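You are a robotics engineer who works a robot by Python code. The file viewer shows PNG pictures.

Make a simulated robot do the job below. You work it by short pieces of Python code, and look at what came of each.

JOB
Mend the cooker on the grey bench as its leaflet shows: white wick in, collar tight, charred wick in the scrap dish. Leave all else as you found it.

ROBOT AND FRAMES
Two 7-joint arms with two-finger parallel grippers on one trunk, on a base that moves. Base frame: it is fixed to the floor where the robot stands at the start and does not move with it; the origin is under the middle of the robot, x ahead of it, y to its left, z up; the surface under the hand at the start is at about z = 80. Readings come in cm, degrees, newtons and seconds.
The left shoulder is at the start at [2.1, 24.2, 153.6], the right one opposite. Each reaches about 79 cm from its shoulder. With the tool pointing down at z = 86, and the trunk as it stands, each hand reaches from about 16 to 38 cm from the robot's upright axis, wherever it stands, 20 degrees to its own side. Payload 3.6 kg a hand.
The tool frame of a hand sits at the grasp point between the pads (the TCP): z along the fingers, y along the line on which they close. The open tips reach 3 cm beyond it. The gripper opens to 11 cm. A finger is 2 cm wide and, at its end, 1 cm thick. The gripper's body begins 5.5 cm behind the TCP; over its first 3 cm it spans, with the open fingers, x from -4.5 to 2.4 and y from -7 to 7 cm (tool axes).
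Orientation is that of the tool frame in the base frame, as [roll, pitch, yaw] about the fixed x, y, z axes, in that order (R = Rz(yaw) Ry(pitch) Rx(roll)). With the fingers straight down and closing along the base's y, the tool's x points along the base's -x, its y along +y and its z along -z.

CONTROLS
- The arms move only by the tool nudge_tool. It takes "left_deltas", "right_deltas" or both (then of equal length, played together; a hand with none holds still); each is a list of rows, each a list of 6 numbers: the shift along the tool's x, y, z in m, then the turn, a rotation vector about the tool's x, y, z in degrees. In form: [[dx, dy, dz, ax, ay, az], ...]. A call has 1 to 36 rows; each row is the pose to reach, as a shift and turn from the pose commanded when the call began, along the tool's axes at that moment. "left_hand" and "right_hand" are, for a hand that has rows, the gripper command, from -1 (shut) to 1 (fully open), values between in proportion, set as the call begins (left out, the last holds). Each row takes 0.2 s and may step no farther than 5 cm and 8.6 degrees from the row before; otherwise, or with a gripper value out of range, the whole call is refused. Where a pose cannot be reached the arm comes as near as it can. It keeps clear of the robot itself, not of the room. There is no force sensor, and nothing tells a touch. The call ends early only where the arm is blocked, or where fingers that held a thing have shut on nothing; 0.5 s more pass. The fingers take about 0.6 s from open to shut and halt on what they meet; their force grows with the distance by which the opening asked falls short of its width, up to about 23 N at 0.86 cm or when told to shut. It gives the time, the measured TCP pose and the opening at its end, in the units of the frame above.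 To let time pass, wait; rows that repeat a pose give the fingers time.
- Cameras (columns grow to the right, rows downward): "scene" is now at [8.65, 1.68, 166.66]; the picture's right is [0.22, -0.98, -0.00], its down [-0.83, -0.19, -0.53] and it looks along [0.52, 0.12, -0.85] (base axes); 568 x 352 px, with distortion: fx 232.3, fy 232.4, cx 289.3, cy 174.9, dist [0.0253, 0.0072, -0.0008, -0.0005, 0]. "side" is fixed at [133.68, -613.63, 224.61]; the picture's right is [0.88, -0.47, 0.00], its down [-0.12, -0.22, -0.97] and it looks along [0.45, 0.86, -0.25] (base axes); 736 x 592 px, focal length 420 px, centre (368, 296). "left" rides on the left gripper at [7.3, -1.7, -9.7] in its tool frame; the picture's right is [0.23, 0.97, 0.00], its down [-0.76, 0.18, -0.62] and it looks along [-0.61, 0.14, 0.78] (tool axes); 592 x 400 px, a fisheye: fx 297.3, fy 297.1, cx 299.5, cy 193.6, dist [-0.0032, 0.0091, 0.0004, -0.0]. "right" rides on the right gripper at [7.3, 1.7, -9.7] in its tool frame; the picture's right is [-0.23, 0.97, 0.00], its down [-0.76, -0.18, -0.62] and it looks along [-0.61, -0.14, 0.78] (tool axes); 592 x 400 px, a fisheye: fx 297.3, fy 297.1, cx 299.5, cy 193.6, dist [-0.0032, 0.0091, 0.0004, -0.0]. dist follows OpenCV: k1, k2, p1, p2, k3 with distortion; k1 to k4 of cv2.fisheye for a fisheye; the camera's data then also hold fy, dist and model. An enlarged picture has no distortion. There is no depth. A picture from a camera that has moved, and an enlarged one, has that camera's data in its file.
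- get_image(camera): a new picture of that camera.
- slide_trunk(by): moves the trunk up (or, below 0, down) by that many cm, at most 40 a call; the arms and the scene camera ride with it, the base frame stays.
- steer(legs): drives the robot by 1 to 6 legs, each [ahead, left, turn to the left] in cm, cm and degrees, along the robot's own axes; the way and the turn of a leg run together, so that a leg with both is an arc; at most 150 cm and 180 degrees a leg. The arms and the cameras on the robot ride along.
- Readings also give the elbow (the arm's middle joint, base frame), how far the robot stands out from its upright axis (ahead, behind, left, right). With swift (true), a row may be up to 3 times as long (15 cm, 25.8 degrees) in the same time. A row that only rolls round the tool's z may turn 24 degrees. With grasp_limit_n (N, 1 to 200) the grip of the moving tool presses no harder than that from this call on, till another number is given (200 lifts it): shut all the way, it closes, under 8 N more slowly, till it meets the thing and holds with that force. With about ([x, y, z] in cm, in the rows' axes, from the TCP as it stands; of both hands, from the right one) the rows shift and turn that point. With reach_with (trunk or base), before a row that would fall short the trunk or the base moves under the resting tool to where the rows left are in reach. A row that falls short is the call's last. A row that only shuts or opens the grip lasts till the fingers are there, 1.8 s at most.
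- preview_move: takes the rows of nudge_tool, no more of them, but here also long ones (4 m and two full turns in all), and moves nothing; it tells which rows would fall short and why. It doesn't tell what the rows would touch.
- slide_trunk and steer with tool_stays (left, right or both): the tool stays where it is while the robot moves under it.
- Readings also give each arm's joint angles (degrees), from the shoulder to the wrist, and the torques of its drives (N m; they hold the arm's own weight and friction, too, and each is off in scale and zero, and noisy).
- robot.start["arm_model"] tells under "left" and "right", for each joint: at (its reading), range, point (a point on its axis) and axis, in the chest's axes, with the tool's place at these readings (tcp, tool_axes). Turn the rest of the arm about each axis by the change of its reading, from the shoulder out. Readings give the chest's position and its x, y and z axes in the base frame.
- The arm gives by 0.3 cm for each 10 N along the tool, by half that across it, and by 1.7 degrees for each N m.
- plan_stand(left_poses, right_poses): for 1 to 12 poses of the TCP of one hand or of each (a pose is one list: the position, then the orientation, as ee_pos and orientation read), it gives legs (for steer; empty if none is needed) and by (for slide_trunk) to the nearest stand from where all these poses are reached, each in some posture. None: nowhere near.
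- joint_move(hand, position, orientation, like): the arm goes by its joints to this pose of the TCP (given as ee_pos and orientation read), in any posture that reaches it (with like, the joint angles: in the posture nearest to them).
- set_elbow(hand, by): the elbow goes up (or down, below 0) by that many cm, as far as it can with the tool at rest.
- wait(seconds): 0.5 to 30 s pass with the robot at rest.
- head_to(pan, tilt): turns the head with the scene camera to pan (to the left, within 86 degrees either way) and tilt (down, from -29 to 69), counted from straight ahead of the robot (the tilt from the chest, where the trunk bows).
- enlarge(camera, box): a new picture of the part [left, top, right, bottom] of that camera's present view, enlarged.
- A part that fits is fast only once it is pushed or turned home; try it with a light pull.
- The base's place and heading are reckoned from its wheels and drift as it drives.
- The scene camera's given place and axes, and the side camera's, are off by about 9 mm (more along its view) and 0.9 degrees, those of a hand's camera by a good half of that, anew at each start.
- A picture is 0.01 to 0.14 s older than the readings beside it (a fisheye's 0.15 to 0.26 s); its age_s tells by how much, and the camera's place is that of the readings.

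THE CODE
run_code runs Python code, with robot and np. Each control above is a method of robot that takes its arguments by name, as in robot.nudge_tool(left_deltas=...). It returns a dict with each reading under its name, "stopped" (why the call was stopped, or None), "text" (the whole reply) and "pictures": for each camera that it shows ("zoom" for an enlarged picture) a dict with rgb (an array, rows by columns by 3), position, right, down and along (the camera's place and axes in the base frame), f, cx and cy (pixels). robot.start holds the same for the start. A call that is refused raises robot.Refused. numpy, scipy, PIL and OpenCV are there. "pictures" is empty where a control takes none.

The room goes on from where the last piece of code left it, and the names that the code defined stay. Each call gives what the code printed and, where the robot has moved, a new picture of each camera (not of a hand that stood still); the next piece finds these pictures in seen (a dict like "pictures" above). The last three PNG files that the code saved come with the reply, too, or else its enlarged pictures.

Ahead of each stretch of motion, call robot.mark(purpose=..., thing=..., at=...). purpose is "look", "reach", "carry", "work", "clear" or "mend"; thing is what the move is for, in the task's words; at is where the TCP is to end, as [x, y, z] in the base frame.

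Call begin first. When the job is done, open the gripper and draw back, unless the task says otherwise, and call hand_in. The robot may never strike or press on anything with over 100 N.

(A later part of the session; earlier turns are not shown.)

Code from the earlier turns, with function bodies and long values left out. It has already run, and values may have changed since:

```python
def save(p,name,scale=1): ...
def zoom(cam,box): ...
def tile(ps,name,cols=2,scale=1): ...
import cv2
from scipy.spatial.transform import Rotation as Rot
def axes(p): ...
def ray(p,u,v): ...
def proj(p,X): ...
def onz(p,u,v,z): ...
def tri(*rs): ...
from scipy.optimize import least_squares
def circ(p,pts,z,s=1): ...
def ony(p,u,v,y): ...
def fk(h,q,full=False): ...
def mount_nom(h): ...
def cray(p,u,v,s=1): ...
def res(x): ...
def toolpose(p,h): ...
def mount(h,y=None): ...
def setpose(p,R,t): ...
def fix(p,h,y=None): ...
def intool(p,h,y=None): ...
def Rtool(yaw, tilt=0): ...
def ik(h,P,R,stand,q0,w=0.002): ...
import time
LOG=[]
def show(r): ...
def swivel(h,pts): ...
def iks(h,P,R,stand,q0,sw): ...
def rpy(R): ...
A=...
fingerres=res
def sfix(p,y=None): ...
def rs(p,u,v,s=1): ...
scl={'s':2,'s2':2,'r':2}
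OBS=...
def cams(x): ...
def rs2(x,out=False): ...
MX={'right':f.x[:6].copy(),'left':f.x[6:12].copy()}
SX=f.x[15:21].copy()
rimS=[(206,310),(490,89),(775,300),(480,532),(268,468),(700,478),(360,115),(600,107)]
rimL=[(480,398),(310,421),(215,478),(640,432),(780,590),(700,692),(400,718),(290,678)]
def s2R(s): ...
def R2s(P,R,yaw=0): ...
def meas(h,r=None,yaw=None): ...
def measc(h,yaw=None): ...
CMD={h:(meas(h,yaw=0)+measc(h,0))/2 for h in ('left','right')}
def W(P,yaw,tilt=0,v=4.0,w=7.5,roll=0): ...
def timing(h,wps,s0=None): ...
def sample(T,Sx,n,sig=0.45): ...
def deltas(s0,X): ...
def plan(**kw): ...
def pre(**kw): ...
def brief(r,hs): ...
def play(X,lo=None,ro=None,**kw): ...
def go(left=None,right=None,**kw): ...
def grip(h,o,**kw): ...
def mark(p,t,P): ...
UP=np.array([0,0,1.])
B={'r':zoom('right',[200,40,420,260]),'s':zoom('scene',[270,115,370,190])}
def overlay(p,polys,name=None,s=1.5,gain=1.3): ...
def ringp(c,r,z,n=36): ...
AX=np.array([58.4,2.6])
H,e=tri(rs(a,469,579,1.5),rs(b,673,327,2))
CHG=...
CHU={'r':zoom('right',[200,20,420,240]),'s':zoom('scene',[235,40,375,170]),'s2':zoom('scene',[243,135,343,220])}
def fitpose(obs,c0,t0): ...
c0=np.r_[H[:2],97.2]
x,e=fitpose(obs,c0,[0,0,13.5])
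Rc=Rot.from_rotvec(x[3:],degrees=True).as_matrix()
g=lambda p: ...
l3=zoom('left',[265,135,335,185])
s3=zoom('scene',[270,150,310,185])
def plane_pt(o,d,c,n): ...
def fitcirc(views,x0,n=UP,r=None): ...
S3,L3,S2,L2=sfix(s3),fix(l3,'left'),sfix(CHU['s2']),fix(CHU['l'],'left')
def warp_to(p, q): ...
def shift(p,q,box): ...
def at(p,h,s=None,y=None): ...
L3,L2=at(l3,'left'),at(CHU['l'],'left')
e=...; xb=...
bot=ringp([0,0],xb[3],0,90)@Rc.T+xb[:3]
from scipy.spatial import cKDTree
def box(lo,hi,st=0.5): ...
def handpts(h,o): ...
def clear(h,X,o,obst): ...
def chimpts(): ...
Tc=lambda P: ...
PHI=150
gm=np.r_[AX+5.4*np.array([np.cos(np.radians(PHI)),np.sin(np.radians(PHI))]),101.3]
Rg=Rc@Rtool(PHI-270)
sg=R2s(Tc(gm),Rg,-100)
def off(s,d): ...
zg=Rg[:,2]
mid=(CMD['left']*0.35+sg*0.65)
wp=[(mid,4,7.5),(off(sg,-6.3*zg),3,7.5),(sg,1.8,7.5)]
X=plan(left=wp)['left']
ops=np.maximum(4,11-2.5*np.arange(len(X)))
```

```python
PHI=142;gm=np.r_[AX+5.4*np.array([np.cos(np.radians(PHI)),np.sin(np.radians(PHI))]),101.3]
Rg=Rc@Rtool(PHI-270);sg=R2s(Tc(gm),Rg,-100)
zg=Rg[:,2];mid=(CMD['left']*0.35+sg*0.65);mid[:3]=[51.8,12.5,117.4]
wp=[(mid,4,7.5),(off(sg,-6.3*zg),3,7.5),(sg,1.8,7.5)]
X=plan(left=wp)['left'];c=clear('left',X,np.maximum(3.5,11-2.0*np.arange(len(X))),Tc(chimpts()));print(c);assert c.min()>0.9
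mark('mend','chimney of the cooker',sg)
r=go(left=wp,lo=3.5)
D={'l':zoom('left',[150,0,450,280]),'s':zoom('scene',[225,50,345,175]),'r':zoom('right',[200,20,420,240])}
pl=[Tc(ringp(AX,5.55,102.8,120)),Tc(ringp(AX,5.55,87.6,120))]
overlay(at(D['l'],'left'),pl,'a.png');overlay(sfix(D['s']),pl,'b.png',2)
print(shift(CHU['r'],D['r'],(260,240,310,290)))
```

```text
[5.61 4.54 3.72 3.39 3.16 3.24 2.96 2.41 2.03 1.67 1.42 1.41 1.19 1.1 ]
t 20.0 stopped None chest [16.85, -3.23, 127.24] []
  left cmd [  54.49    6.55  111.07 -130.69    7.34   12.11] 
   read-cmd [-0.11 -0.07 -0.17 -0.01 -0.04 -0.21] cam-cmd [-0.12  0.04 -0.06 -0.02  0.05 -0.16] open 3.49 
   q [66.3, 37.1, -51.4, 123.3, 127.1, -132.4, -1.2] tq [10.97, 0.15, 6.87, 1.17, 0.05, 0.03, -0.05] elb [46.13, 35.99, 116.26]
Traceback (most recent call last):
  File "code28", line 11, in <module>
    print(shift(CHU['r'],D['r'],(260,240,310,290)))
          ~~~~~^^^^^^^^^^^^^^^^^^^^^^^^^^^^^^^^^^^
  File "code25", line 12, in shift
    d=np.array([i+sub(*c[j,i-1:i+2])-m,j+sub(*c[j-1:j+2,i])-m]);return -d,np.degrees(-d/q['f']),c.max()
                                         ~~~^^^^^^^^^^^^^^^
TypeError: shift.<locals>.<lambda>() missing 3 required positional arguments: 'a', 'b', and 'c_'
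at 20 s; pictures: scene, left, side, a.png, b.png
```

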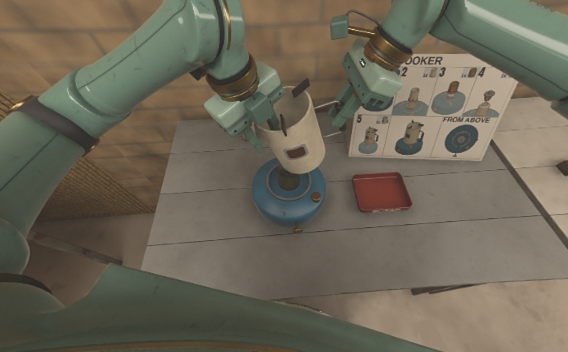

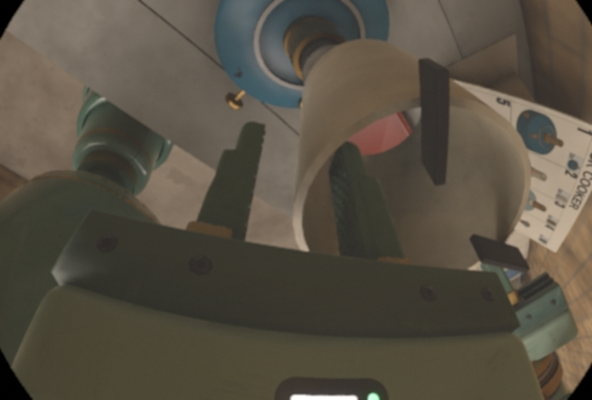

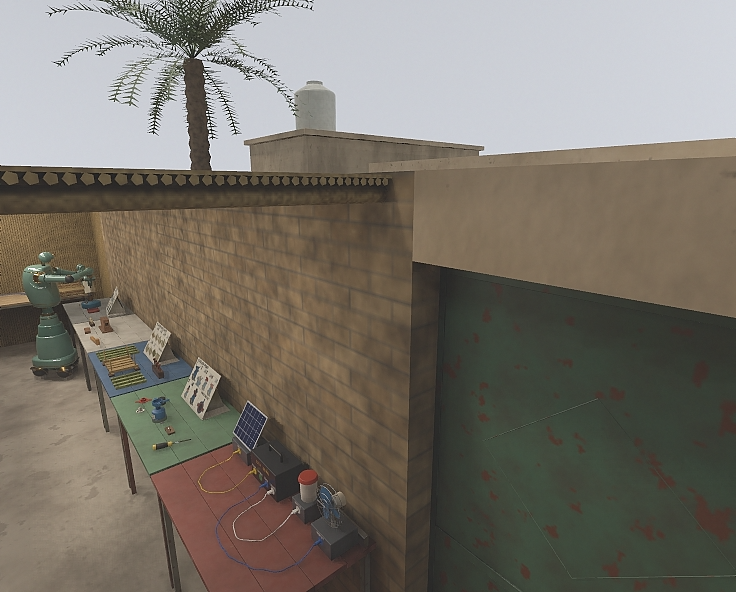

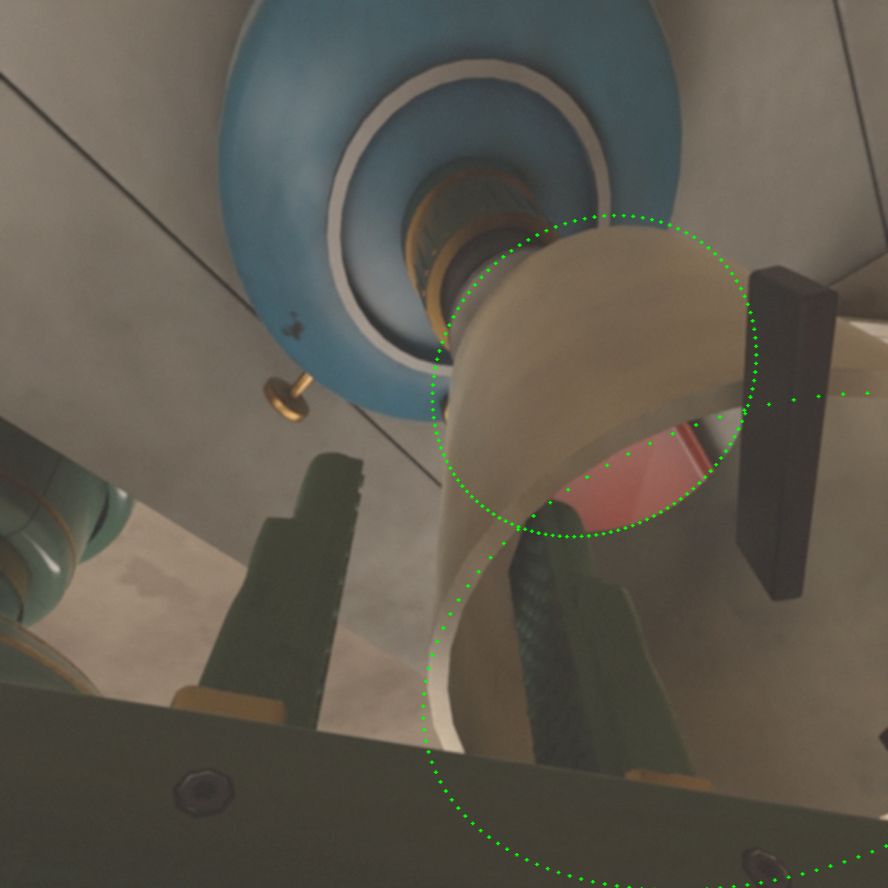

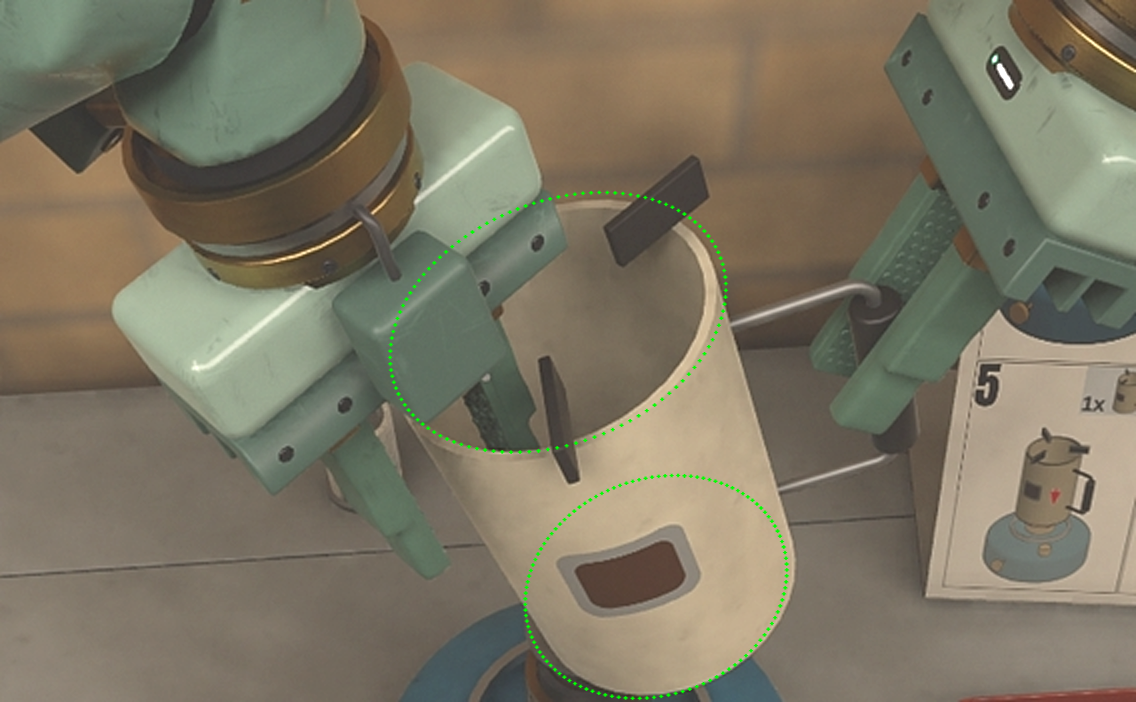

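```python
r=grip('left',0,grasp_limit_n=200)
E={'l':zoom('left',[250,10,550,290]),'s':zoom('scene',[225,50,345,175]),'lfull':robot.get_image(camera='left')['pictures']['left']}
overlay(at(E['l'],'left'),pl,'a.png');overlay(sfix(E['s']),pl,'b.png',2)
print(r['right_joint torques'],meas('right')-CMD['right'])
```

```text
t 20.8 stopped None chest [16.84, -3.22, 127.24] []
  left cmd [  54.49    6.55  111.07 -130.69    7.34   12.11] 
   read-cmd [-0.02 -0.03  0.15  0.09 -0.04  0.69] cam-cmd [-0.17  0.09  0.18  0.1   0.01  0.66] open 0.3 
   q [65.9, 37.2, -50.9, 123.8, 126.4, -132.1, -1.3] tq [9.31, 1.05, 5.72, 1.53, 0.31, 0.03, -0.09] elb [45.63, 35.69, 116.31]
[15.86, 1.51, 5.34, 0.25, 0.15, -0.13, -0.02] [-0.1  -0.03 -0.11 -0.18  0.1  -0.4 ]
at 21 s; pictures: scene, left, side, a.png, b.png
```

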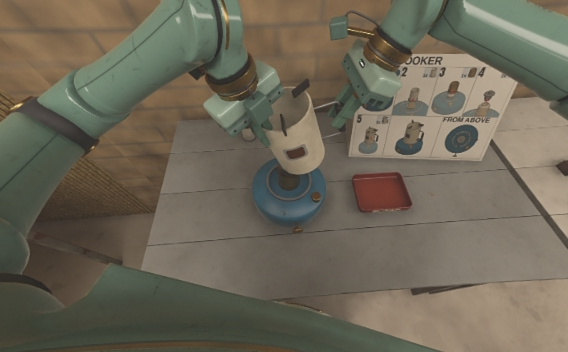

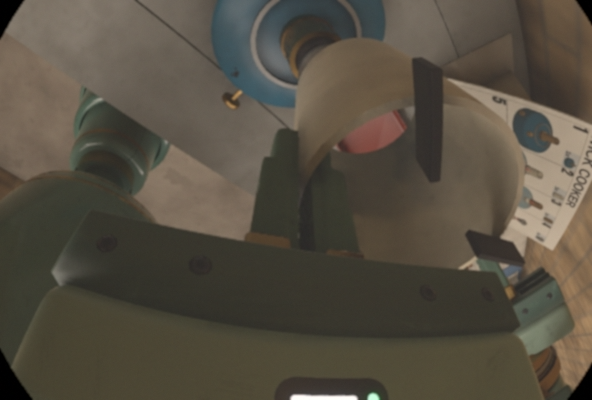

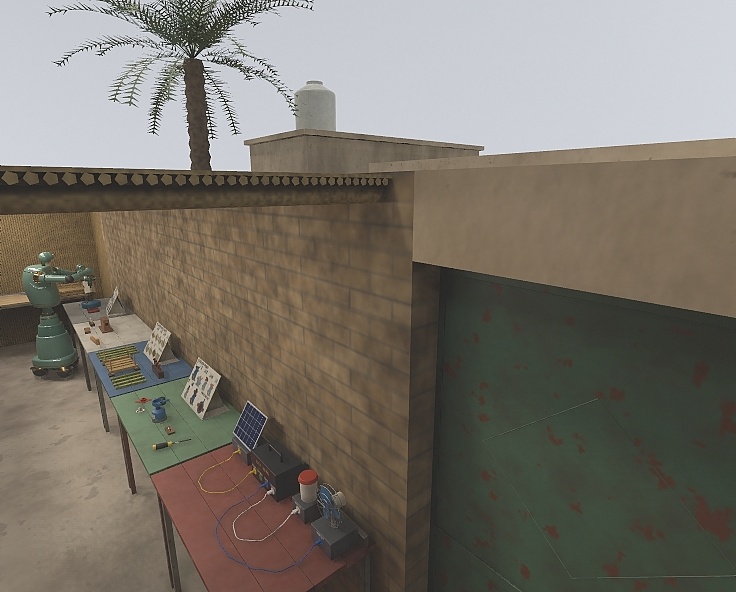

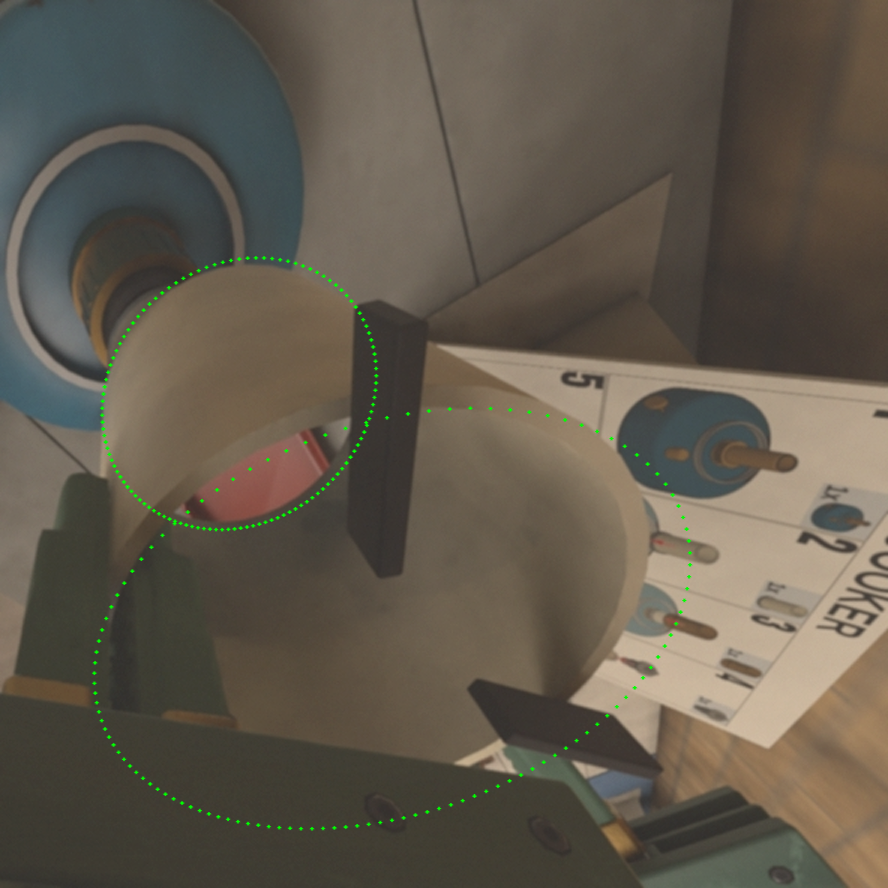

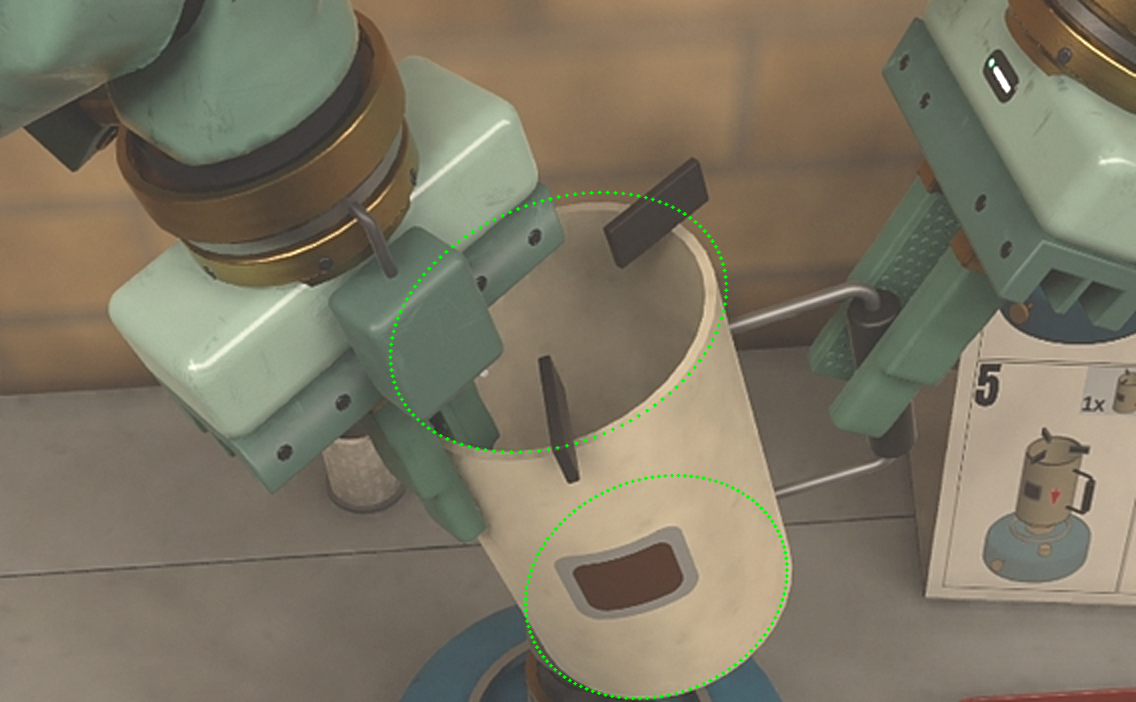

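```python
AX=np.array([58.3,2.6])
def handlepts():
    d=np.r_[np.cos(np.radians(-72)),np.sin(np.radians(-72)),0];a=np.r_[AX,0]
    return np.vstack([ringp(H[:2],0.9,z,12) for z in np.linspace(91.5,100.8,20)]+[a+d*t+UP*z for t in np.linspace(5.5,10,10) for z in (91.5,100.6)])
CHT=(np.vstack([chimpts(),handlepts()])-(gm+[-0.1,0,0.3]))@Rtool(PHI-270)   # chimney in the left tool frame
def cookerpts(top=98.7):
    P=[ringp(AX,10.5,z,130) for z in np.linspace(80,86,13)]+[ringp(AX,rr,z,120) for rr,z in zip(np.linspace(10.2,6,9),np.linspace(86.2,88,9))]+[ringp(AX,6,88.7,90)]
    P+=[ringp(AX,2.8,z,40) for z in np.arange(88,min(top,97.3),0.4)]+[ringp(AX,rr,min(top,97.2),30) for rr in (1.2,1.7,2.2,2.6)]+[ringp(AX,0.75,top,12)]+[ringp([54.73,-5.15],1.25,88.2,16)]
    return np.vstack(P)
def tp(P,s): return P@s2R(s).T+s[:3]
CH2=np.array([65.5,35.]);LY=-60
pL=np.r_[CH2+5.4*np.array([np.cos(np.radians(LY+270)),np.sin(np.radians(LY+270))]),94.0]
s0=CMD['left'];d108=np.array([-0.3,0.954,0])
wl=[2,(off(s0,1.2*UP),1.2,7),(off(s0,3*UP+4*d108),2.5,7),W([55,20,114.5],-118,0,v=3.2),W([59.5,30,107],-72,0,v=3.5),W(pL+6*UP,LY,0,v=3.2),W(pL+2*UP,LY,0,v=2.2)]
wr=[9,W([59,0.5,108],-100,-4,v=3,w=6),W(np.r_[AX,104.5],-112,0,v=2,w=6)]
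X=plan(left=wl,right=wr);pre(left=wl,right=wr)
Tk=cKDTree(cookerpts())
print(np.array([Tk.query(tp(CHT,s))[0].min() for s in X['left']]))
print(np.array([cKDTree(tp(handpts('right',4.5),b)).query(tp(np.vstack([CHT,handpts('left',0.3)]),a))[0].min() for a,b in zip(X['left'],X['right'])]))
```

```text
{'left': 20, 'right': 20} every row is in reach
[ 0.14  0.14  0.39  1.37  3.09  4.03  3.15  5.06  7.73  9.86 12.13 12.58 13.16 14.21 15.31 15.9  16.81 17.28 17.29 17.29]
[ 1.29  1.29  1.29  1.28  1.21  1.55  4.77  8.76 12.61 15.77 18.57 18.58 18.41 17.84 17.32 16.72 16.27 15.75 15.56 15.56]
at 21 s; pictures: scene, side
```

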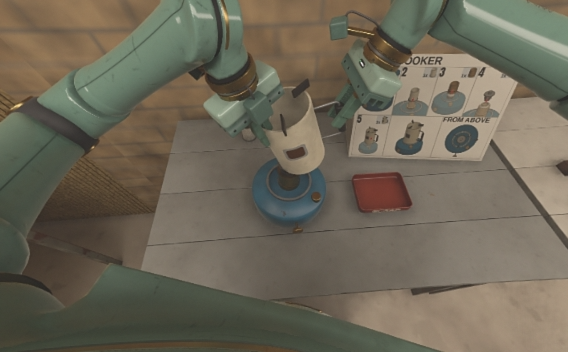

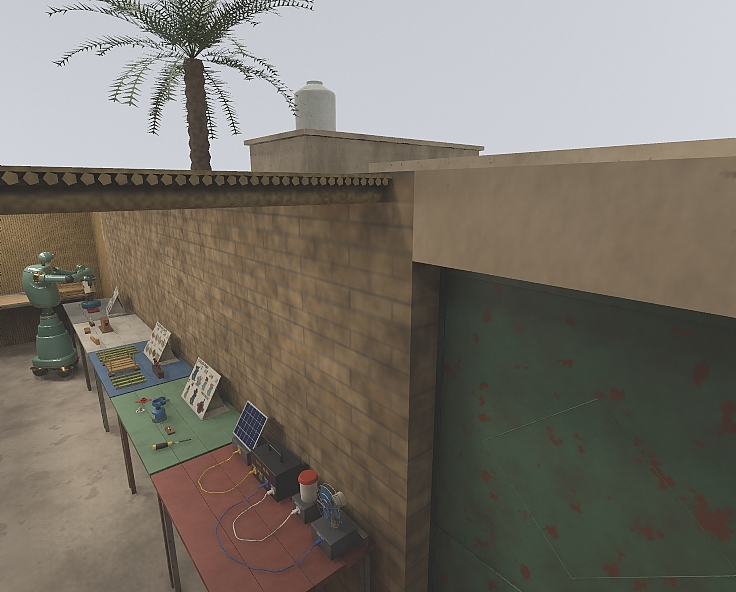

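```python
mark('carry','chimney of the cooker',pL)
r=go(left=wl,right=wr,ro=4.5)
F={'l':zoom('left',[250,10,550,290]),'s':zoom('scene',[110,90,250,200]),'r':zoom('right',[220,30,400,210]),'s2':zoom('scene',[250,125,330,195])}
overlay(at(F['l'],'left'),[tp((ringp([58.4,2.6],5.55,z,120)-(gm+[0,0,0.3]))@Rtool(PHI-270),CMD['left']) for z in (87.6,102.8)],'a.png')
tile([F['s'],F['s2']],'b.png',1,2);overlay(F['r'],[],'c.png')
```

```text
t 25.9 stopped None chest [16.86, -3.19, 127.28] []
  left cmd [ 60.82  32.3   96.   -60.     0.     0.  ] 
   read-cmd [-0.13 -0.11  0.   -0.3   0.1  -0.2 ] cam-cmd [-0.17  0.09  0.07 -0.18 -0.01 -0.15] open 0.3 
   q [52.6, 64.5, -57.5, 99.6, 105.3, -104.6, 8.0] tq [9.92, 4.64, 9.04, 2.67, -0.1, 0.04, 0.02] elb [35.69, 46.42, 117.92]
  right cmd [  58.3    2.6  104.5 -112.     0.     0. ] 
   read-cmd [-0.14  0.21  0.17  0.    0.2  -0.2 ] cam-cmd [ 0.    0.3   0.1  -0.15  0.15 -0.15] open 4.46 
   q [89.5, -5.4, -89.8, 74.1, -129.8, 108.5, -28.1] tq [13.48, 0.53, 4.12, 0.17, 0.05, 0.32, 0.07] elb [47.62, -24.23, 124.27]
at 26 s; pictures: scene, right, left, side, a.png, b.png, c.png
```

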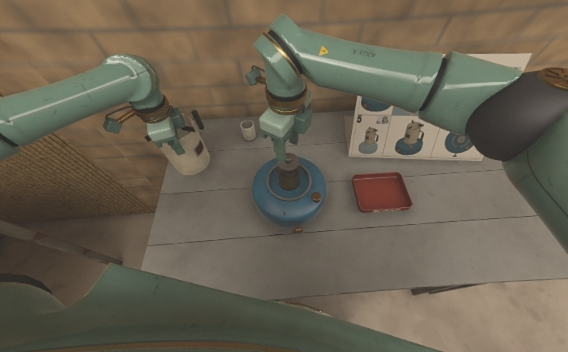

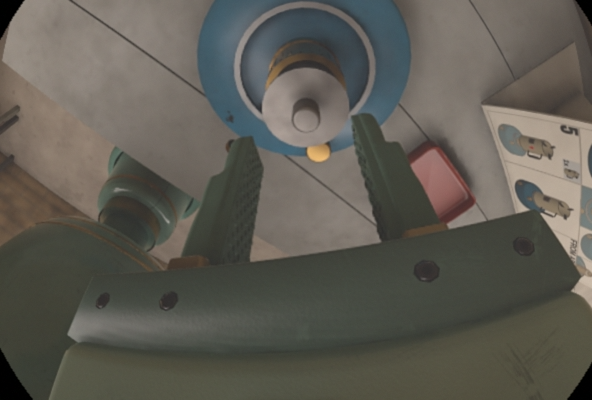

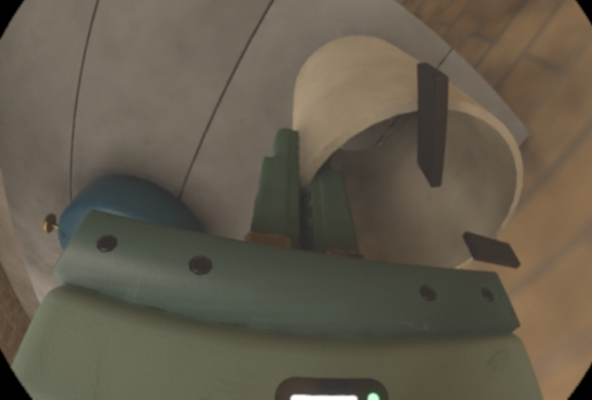

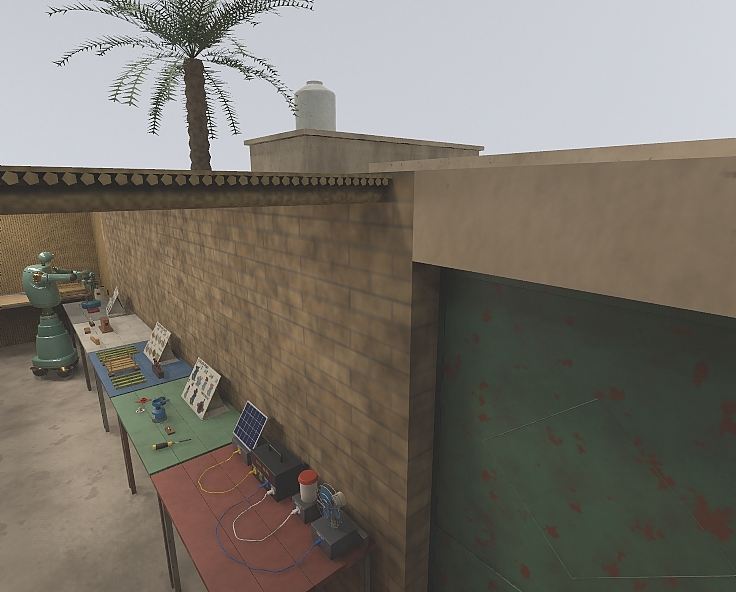

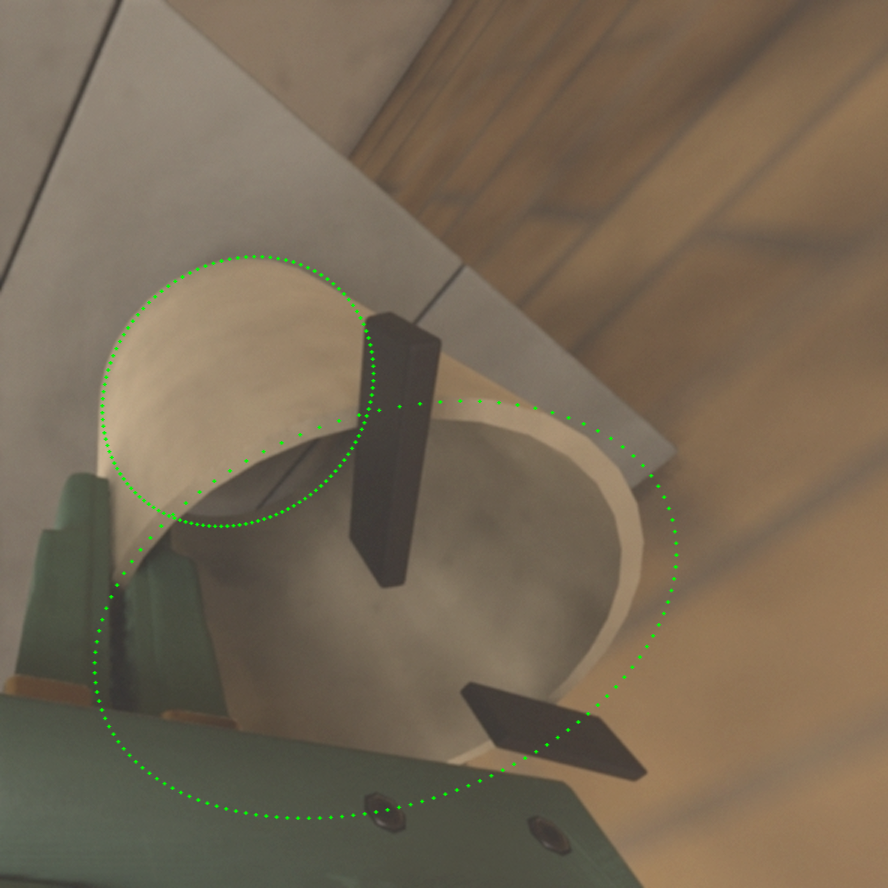

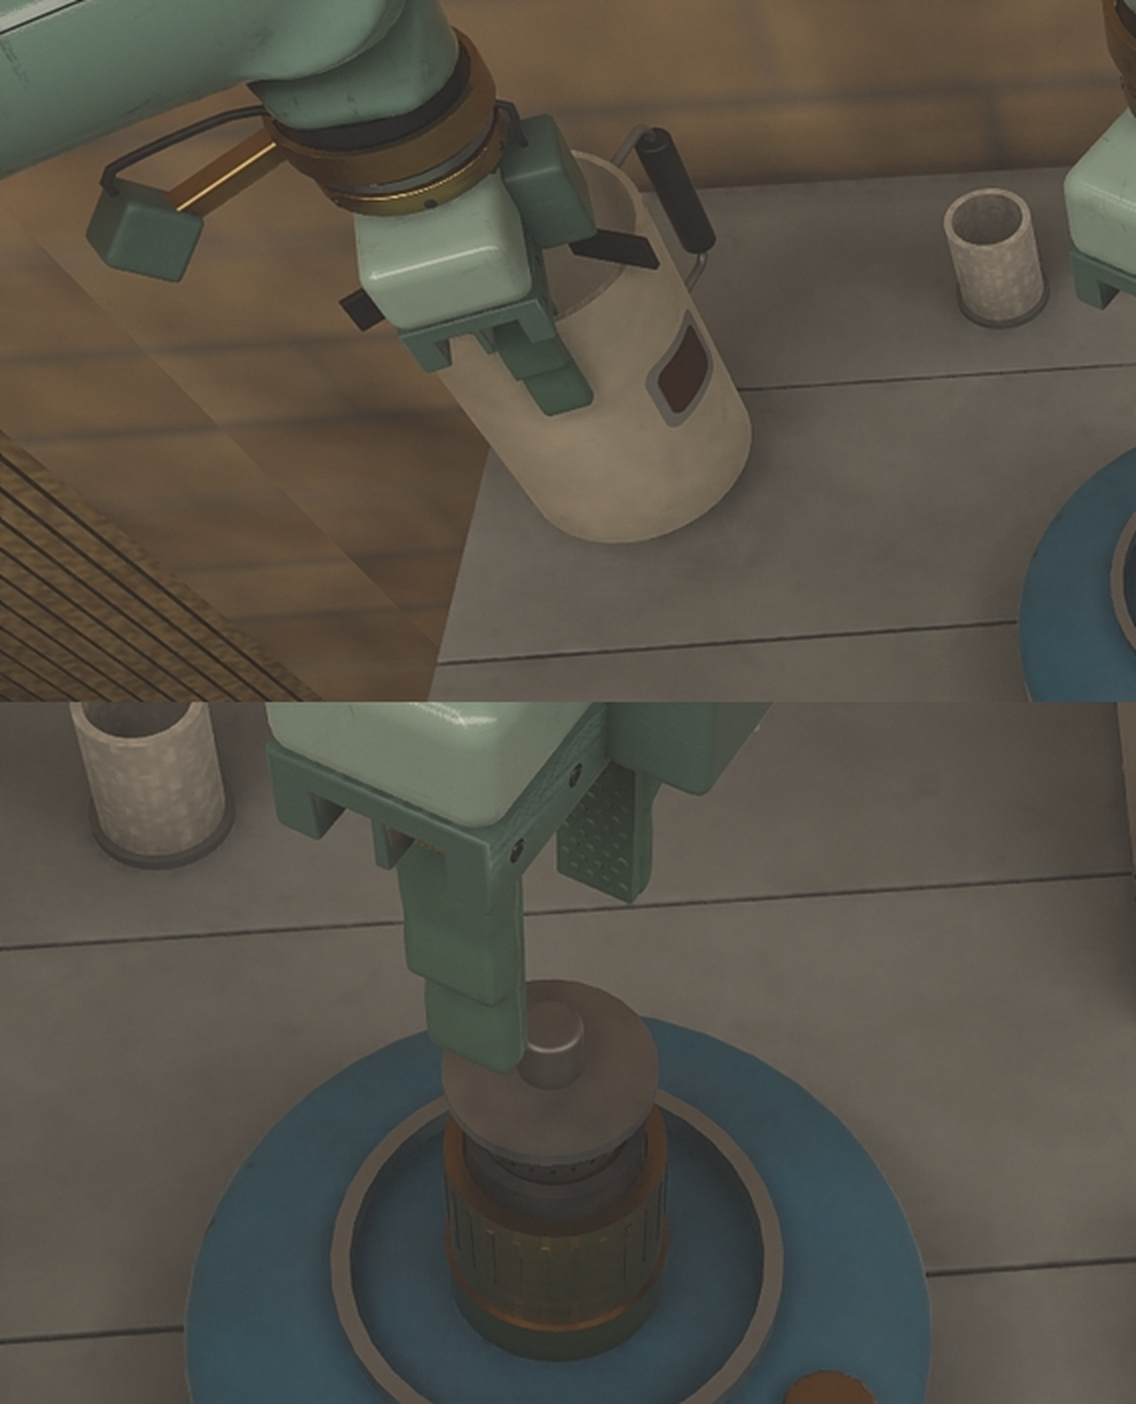

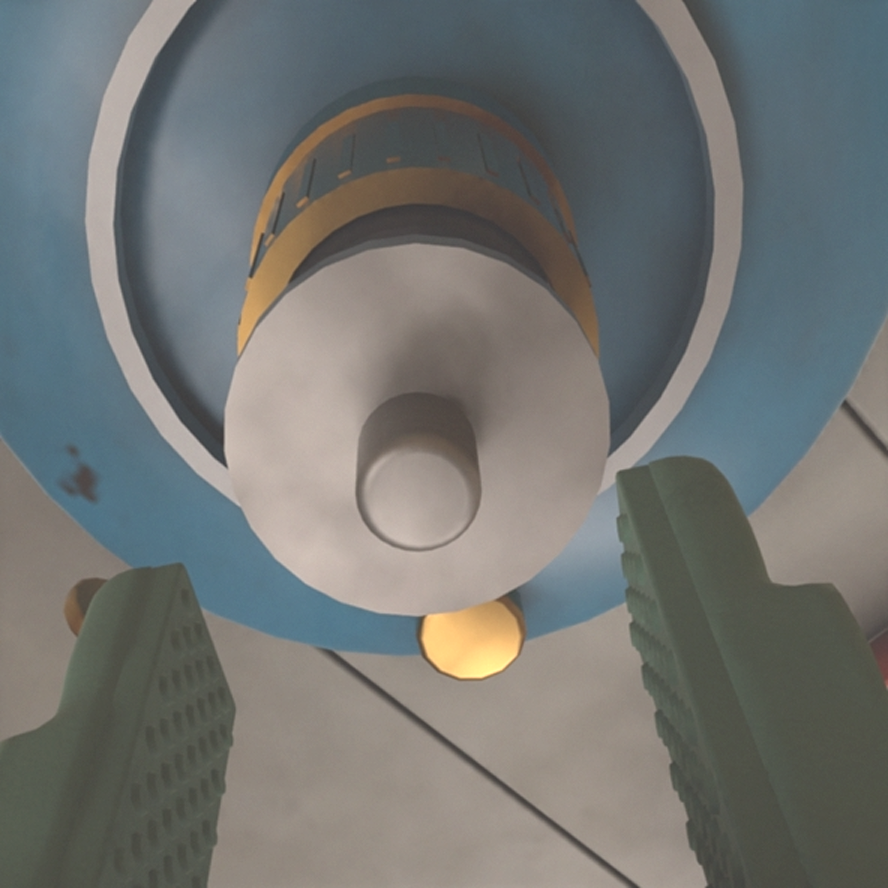

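```python
from scipy.ndimage import map_coordinates
BIAS={'right':np.r_[0.10,0.03,0,0,0,0],'left':np.r_[-0.09,0.125,0.03,0,0,0]}
def est(h,p=None,r=None):
    m=meas(h,r);c=measc(h) if p is None else R2s(*toolpose(p,h),m[3]);return (c+m+BIAS[h])/2
def rays(p,uv):
    uv=np.atleast_2d(uv);d=np.c_[(uv[:,0]-p['cx'])/p['f'],(uv[:,1]-p['cy'])/p['f'],np.ones(len(uv))]@axes(p).T
    return d/np.linalg.norm(d,axis=1)[:,None]
def onzs(p,uv,z):
    d=rays(p,uv);return p['position']+d*((z-p['position'][2])/d[:,2])[:,None]
def cfit(P,w=None):
    w=np.ones(len(P)) if w is None else w
    c=np.linalg.lstsq(np.c_[2*P[:,:2],np.ones(len(P))]*w[:,None],(P[:,:2]**2).sum(1)*w,rcond=None)[0];return np.r_[c[:2],np.sqrt(c[2]+c[0]**2+c[1]**2)]
def snap(p,uv,n,win):
    im=cv2.GaussianBlur(p['rgb'].astype(np.float32),(0,0),1.0);t=np.arange(-win,win+.01,.25)
    U=uv[:,0,None]+n[:,0,None]*t;V=uv[:,1,None]+n[:,1,None]*t
    gr=sum((map_coordinates(im[...,k],[V+n[:,1,None]*.7,U+n[:,0,None]*.7],order=1,mode='nearest')-map_coordinates(im[...,k],[V-n[:,1,None]*.7,U-n[:,0,None]*.7],order=1,mode='nearest'))**2 for k in range(3))**.5
    i=gr.argmax(1);hh,ww=im.shape[:2]
    ok=(i>0)&(i<len(t)-1)&(uv[:,0]>3)&(uv[:,1]>3)&(uv[:,0]<ww-4)&(uv[:,1]<hh-4)
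    return uv+n*t[i][:,None],gr.max(1)*ok
def edge(p,s,arcs,z,win=3,thr=3):
    # arcs: lists of rough points along visible stretches of a level circle
    arcs=[(np.array(a,float)+.5)/s-.5 for a in arcs];c=cfit(onzs(p,np.vstack(arcs),z))
    ang=[]
    for a in arcs:
        P=onzs(p,a,z);t=np.unwrap(np.arctan2(P[:,1]-c[1],P[:,0]-c[0]));ang+=list(np.arange(t.min(),t.max(),0.04))
    ang=np.array(ang)
    for w in (win,2.5):
        pt=lambda a:proj(p,np.c_[c[0]+c[2]*np.cos(a),c[1]+c[2]*np.sin(a),np.full(len(a),z)])
        uv=pt(ang);t=pt(ang+.001)-uv;n=np.c_[t[:,1],-t[:,0]];n/=np.linalg.norm(n,axis=1)[:,None]
        q,gq=snap(p,uv,n,w);q=q[gq>thr];P=onzs(p,q,z);c=cfit(P)
        e=np.linalg.norm(P[:,:2]-c[:2],axis=1)-c[2];k=np.abs(e)<2.2*e.std();q=q[k];c=cfit(P[k])
    return q
REST={'A_l':('left',est('left',A['l'],LOG[3])),'A_r':('right',est('right',A['r'],LOG[3])),'B_r':('right',est('right',B['r'],LOG[4])),'D_l':('left',est('left',D['l'],LOG[8])),'F_r':('right',est('right',F['r'],LOG[10]))}
def cam(p,rest,MXx=None,SXx=None,dl=None):
    if rest=='s': return sfix(p,SXx)
    h,s=REST[rest];return at(p,h,s if dl is None else s+dl,None if MXx is None else MXx[h])
CIR={'ring_o':[88.6,6.1],'ring_i':[88.6,5.55],'col_o':[93.9,2.8],'col_i':[93.9,2.3],'disc':[97.2,2.6]}
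CO=[];PO={}
def addc(name,p,rest,s,*arcs,**kw):
    q=edge(cam(p,rest),s,arcs,CIR[name][0],**kw);CO.append((name,p,rest,q));print(name,rest,len(q),cfit(onzs(cam(p,rest),q,CIR[name][0])))
def addp(name,p,rest,s,u,v): PO.setdefault(name,[]).append((p,rest,(np.array([u,v])+.5)/s-.5))
for n,ob in OBS.items():
    if n in('Cit',):continue
    for k,u,v in ob: addp(n,A[k],{'s':'s','l':'A_l','r':'A_r'}[k[0]],scl.get(k,1.5),u,v)
addp('cap',B['r'],'B_r',1.5,163,351);addp('cap',F['r'],'F_r',1.5,472,637);addp('rust',F['r'],'F_r',1.5,73,452);addp('rust',D['l'],'D_l',1.5,297,314);addp('cap',CHU['l'],'A_l',1.5,283,348)
addc('ring_o',CHU['s2'],'s',2,[(440,243),(380,290),(348,380),(375,462),(450,521),(535,538),(640,511),(705,440),(719,375)])
addc('ring_i',CHU['s2'],'s',2,[(393,298),(364,380),(390,455),(458,508),(535,524),(632,499),(690,436),(703,375)])
addc('ring_o',CHU['l'],'A_l',1.5,[(340,355),(293,250),(320,168),(390,111),(470,96),(560,117),(630,180),(655,260),(630,332),(570,377)])
addc('ring_i',CHU['l'],'A_l',1.5,[(307,250),(334,176),(396,125),(470,112),(553,131),(617,187),(640,260),(618,323)])
addc('ring_o',D['l'],'D_l',1.5,[(440,375),(365,338),(328,230),(375,112),(480,59),(570,95),(610,200)])
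addc('ring_o',F['r'],'F_r',1.5,[(150,5),(100,110),(86,220),(110,350),(200,478)],[(690,10),(735,130),(740,250),(700,380),(640,455)])
addc('ring_i',F['r'],'F_r',1.5,[(190,5),(130,115),(114,220),(140,345),(215,455)],[(650,10),(707,130),(712,250),(675,370),(620,445)])
addc('ring_o',B['r'],'B_r',1.5,[(108,158),(190,231),(330,277)],[(450,263),(550,200),(640,98),(680,15)])
addc('col_o',s3,'s',2,[(340,313),(319,390),(340,470),(420,543),(540,570),(650,550),(740,497)])
addc('col_o',l3,'A_l',1.5,[(112,372),(74,260),(110,165),(220,88),(340,68),(470,93),(590,180),(644,300),(620,385)])
addc('col_o',F['r'],'F_r',1.5,[(240,335),(265,258),(330,192),(415,167),(500,188),(570,255),(597,330)])
addc('col_o',F['s2'],'s',2,[(450,418),(444,450),(475,510),(555,537),(635,508),(666,450),(659,410)])
addc('disc',F['r'],'F_r',1.5,[(225,430),(280,300),(415,244),(550,295),(609,430),(555,555),(420,615),(280,560),(226,440)])
addc('disc',F['s2'],'s',2,[(530,280),(560,279),(630,307),(660,365),(630,430),(550,456),(470,427),(442,370)])
OWN={'disc':1};ZL={'ring_i':'ring_o'}
def BA():
    global MX,SX,AX,DL,TIP
    rn=list(REST);cn=sorted({c[0] for c in CO});own=[c for c in cn if c in OWN]
    def unp(x):
        i=23;dl={n:x[i+6*k:i+6*k+6] for k,n in enumerate(rn)};i+=6*len(rn)
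        ci={n:x[i+2*k:i+2*k+2] for k,n in enumerate(cn)};i+=2*len(cn)
        return {'right':x[:6],'left':x[6:12]},x[15:21],x[21:23],dl,ci,{n:x[i+2*k:i+2*k+2] for k,n in enumerate(own)}
    def e(x,out=False):
        M,Sx,ax,dl,ci,oc=unp(x);o=[fingerres(x[:15]),x[15:21]/[.6,.6,1.2,.6,.6,.6]]+[dl[n]/[.05,.05,.05,.06,.06,.06] for n in rn]
        o+=[[(ci[a][0]-ci[b][0])/.01] for a,b in ZL.items() if a in ci and b in ci]+[oc[n]/OWN[n] for n in own];cache={}
        def cm(p,rest):
            if id(p) not in cache: cache[id(p)]=cam(p,rest,M,Sx,dl.get(rest))
            return cache[id(p)]
        for n,p,rest,q in CO:
            P=onzs(cm(p,rest),q,ci[n][0]);d=np.linalg.norm(P[:,:2]-ax-oc.get(n,0),axis=1)-ci[n][1];o.append(d/0.025*np.sqrt(8/len(d)))
            if out: print(n,rest,round(d.mean(),3),round(d.std(),3),end='; ')
        for n,ob in PO.items():
            if len(ob)<2: continue
            rr=[(cm(p,rest)['position'],rays(cm(p,rest),uv)[0]) for p,rest,uv in ob];X,ee=tri(*rr);o+=[np.cross(X-a,d)/0.05 for a,d in rr]
            if out: PT[n]=X;print(n,X,round(ee.max(),2),end='; ')
        for p,s,uv,rest,loc in TIPS:
            st=REST[rest][1]+dl[rest];X=st[:3]+s2R(st)@[loc[0]*x[12],loc[1],x[13]];a,d=rs(cm(p,'s'),*uv,s);o.append(np.cross(X-a,d)/0.05)
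            if out: print('tip',round(np.linalg.norm(o[-1])*.05,2),end='; ')
        return np.concatenate(o)
    x0=np.r_[MX['right'],MX['left'],.95,3.05,0,SX,AX,np.zeros(6*len(rn)),np.ravel([CIR[n] for n in cn]),np.zeros(2*len(own))]
    f=least_squares(e,x0,loss='soft_l1',f_scale=1.5,max_nfev=12);e(f.x,True)
    MX,SX,AX,DL,ci,oc=unp(f.x.copy());CIR.update({n:list(v) for n,v in ci.items()});TIP=f.x[13]
    print('\ncost',f.cost,MX,f.x[12:15],SX,'AX',AX,DL,ci,oc)
PT={};TIPS=[(A['sfl'],1.5,(404,198),'A_l',(1,5.5)),(A['sfl'],1.5,(454,181),'A_l',(-1,5.5)),(A['sfr'],1.5,(256,434),'A_r',(1,5.5)),(F['s2'],2,(557,171),'F_r',(1,2.23)),(F['s2'],2,(631,202),'F_r',(-1,2.23))]
t=time.time();BA();print(time.time()-t)
```

```text
ring_o s 104 [58.34  2.62  6.11]
ring_i s 92 [58.34  2.62  5.59]
ring_o A_l 116 [58.23  2.54  6.08]
ring_i A_l 84 [58.23  2.54  5.56]
ring_o D_l 104 [58.22  2.69  6.06]
ring_o F_r 72 [58.32  2.61  6.1 ]
ring_i F_r 76 [58.32  2.61  5.59]
ring_o B_r 45 [58.26  2.59  6.07]
col_o s 69 [58.34  2.6   2.81]
col_o A_l 89 [58.26  2.53  2.79]
col_o F_r 64 [58.3   2.6   2.81]
col_o s 89 [58.35  2.62  2.81]
disc F_r 151 [58.27  2.68  2.6 ]
disc s 109 [58.19  2.7   2.68]
ring_o s 0.001 0.011; ring_i s 0.001 0.01; ring_o A_l -0.005 0.011; ring_i A_l -0.007 0.009; ring_o D_l -0.001 0.013; ring_o F_r 0.004 0.009; ring_i F_r 0.006 0.009; ring_o B_r 0.001 0.009; col_o s 0.001 0.011; col_o A_l -0.006 0.006; col_o F_r 0.005 0.008; col_o s -0.0 0.015; disc F_r -0.027 0.013; disc s 0.03 0.054; rust [49.8   3.21 86.95] 0.1; knob [46.15 -1.41 84.31] 0.06; cap [54.73 -5.08 88.02] 0.1; Ao [ 51.92   0.68 104.34] 0.01; Ai [ 55.41   1.83 104.27] 0.0; Aob [ 51.89   0.68 102.76] 0.0; Bo [ 59.68   9.22 104.28] 0.01; Bi [ 58.96   5.57 104.25] 0.03; Bib [ 58.77   5.6  102.72] 0.01; Cib [ 60.62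   0.57 102.67] 0.04; Cob [ 63.28  -1.98 102.71] 0.01; Cot [ 63.28  -1.95 104.27] 0.02; rust2 [59.42 12.7  85.78] 0.04; spr [58.43  2.66 98.57] 0.03; wick [79.65 19.86 85.44] 0.04; leaf [ 74.67 -14.75  80.66] 0.01; leaf2 [ 75.27 -15.63  81.01] 0.01; hw [ 59.86  -2.83 100.52] 0.04; tip 0.09; tip 0.1; tip 0.04; tip 0.04; tip 0.04; 
cost 72.52603738404413 {'right': array([-0.64, -0.52,  0.8 , -0.02, -0.36, -0.47]), 'left': array([-0.31,  0.04,  0.22, -0.08,  0.47, -0.28])} [0.95 3.2  0.  ] [ 0.07 -1.16 -1.64  0.27 -0.37 -0.06] AX [58.27  2.62] {'A_l': array([ 0.03, -0.02, -0.02, -0.  , -0.02, -0.01]), 'A_r': array([-0.  ,  0.16, -0.  ,  0.03, -0.01,  0.  ]), 'B_r': array([ 0.  ,  0.01,  0.01,  0.  , -0.  ,  0.  ]), 'D_l': array([ 0.02, -0.03,  0.04, -0.01,  0.01,  0.02]), 'F_r': array([-0.06, -0.02, -0.03, -0.  ,  0.02, -0.01])} {'col_o': array([93.92,  2.78]), 'disc': array([97.07,  2.62]), 'ring_i': array([88.64,  5.54]), 'ring_o': array([88.64,  6.05])} {'disc': array([-0.07,  0.06])}
2.995826482772827
at 26 s; pictures: none, as the robot has not moved
```

```python
CO=[c for c in CO if not(c[0]=='disc' and c[2]=='s')]
addc('disc',F['s2'],'s',2,[(535,279),(560,279),(630,307),(658,355)],win=2);addp('sprk',F['s2'],'s',2,551,324);addp('sprk',F['r'],'F_r',1.5,419,493)
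import io,contextlib
def qBA():
    b=io.StringIO()
    with contextlib.redirect_stdout(b): BA()
    print(b.getvalue().split('\ncost')[1])
qBA();print(PT['sprk'])
def V(p,rest): return cam(p,rest,dl=DL.get(rest))
uu=np.array([np.cos(np.radians(12.6)),np.sin(np.radians(12.6)),0])
for z in (79.5,80,80.5):
    print(z,onzs(V(F['r'],'F_r'),np.array([(845,402),(887,447)])/1.5,z)@uu,onzs(V(B['r'],'B_r'),np.array([(583,440),(620,748)])/1.5,z)@uu,onzs(sfix(F['s2']),np.array([(0,639),(185,628),(930,573),(1135,557)])/2,z)@uu,onzs(V(A['l2'],'A_l'),np.array([(724,186),(814,2)])/1.5,z)@uu)
sF=est('left',F['l'],LOG[10]);Lf=at(F['l'],'left',sF)
print(fitcirc([(sfix(F['s']),2,[(553,520),(590,539),(630,543),(690,525),(735,487),(750,450)]),(Lf,1.5,[(103,385),(125,335),(170,287),(220,262),(262,258),(295,266)])],[65.5,35,82,5.4]))
print(fitcirc([(sfix(F['s']),2,[(590,152),(625,172),(645,215)]),(Lf,1.5,[(125,565),(180,497),(270,440),(350,412),(470,398),(560,420),(620,470),(644,540),(625,630),(570,695),(470,762)])],[65.5,35,97,5.4]))
print(fitcirc([(sfix(A['s']),2,rimS),(V(A['l'],'A_l'),1.5,rimL)],[58.3,2.6,102.7,5.4]))
```

```text
disc s 38 [58.35  2.73  2.58]
 42.23763470926369 {'right': array([-0.64, -0.51,  0.75,  0.03, -0.36, -0.45]), 'left': array([-0.31,  0.04,  0.17, -0.1 ,  0.47, -0.27])} [0.95 3.15 0.  ] [-0.05 -1.09 -1.83  0.36 -0.25 -0.08] AX [58.28  2.61] {'A_l': array([ 0.02, -0.01, -0.02, -0.  , -0.02, -0.01]), 'A_r': array([-0.02,  0.12,  0.01,  0.04,  0.02,  0.  ]), 'B_r': array([ 0.01,  0.01,  0.01, -0.  , -0.  ,  0.  ]), 'D_l': array([ 0.02, -0.03,  0.04, -0.01,  0.  ,  0.02]), 'F_r': array([-0.05, -0.04, -0.05,  0.  , -0.  , -0.01])} {'col_o': array([93.94,  2.78]), 'disc': array([97.25,  2.57]), 'ring_i': array([88.65,  5.55]), 'ring_o': array([88.65,  6.06])} {'disc':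 array([-0.02,  0.1 ])}

[58.29  2.71 98.72]
79.5 [61.08 61.13] [61.08 61.09] [61.15 61.08 61.2  61.26] [61.16 61.14]
80 [61.1  61.15] [61.05 61.06] [60.86 60.79 60.91 60.97] [61.03 61.01]
80.5 [61.12 61.17] [61.01 61.02] [60.57 60.51 60.62 60.68] [60.9  60.89]
(array([65.46, 34.89, 81.47,  5.56]), 0.076)
(array([65.36, 34.98, 96.64,  5.49]), 0.024)
(array([ 58.26,   2.6 , 102.78,   5.51]), 0.088)
at 26 s; pictures: none, as the robot has not moved
```

```python
BZ=79.65
CMD['right'][:3]+=[-0.05,0.19,0.07];CMD['left'][:3]+=[-0.15,0.05,0]
mark('carry','chimney of the cooker',pL)
r=go(left=[W(np.r_[CMD['left'][:2],94.0],LY,0,v=0.7)],right=[W([58.27,2.71,100.62],-112,0,v=1.4)],ro=3.2)
G={'l':zoom('left',[250,10,550,290]),'r':zoom('right',[215,60,395,240]),'s2':zoom('scene',[250,125,330,195])}
tile([F['l'],G['l']],'a.png',2,1.3);overlay(G['r'],[],'b.png');save(G['s2'],'c.png',2)
```

```text
t 27.5 stopped None chest [16.85, -3.19, 127.28] []
  left cmd [ 60.67  32.35  94.   -60.     0.     0.  ] 
   read-cmd [ 0.02 -0.15 -0.04 -0.3   0.1  -0.1 ] cam-cmd [-0.01 -0.03  0.12 -0.16  0.02 -0.27] open 0.3 
   q [50.6, 63.3, -57.8, 97.8, 102.4, -101.7, 6.1] tq [10.27, 4.63, 8.93, 2.8, -0.09, -0.03, 0.05] elb [35.57, 46.28, 117.12]
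  right cmd [  58.27    2.71  100.62 -112.      0.      0.  ] 
   read-cmd [-0.1  -0.13 -0.06  0.    0.2  -0.2 ] cam-cmd [ 0.12 -0.15 -0.03 -0.02  0.15 -0.25] open 3.17 
   q [85.3, -5.3, -91.9, 72.8, -131.3, 104.5, -27.1] tq [12.83, 0.59, 3.99, 0.52, 0.0, 0.23, 0.09] elb [47.22, -24.35, 121.87]
at 28 s; pictures: scene, right, left, side, a.png, b.png, c.png
```

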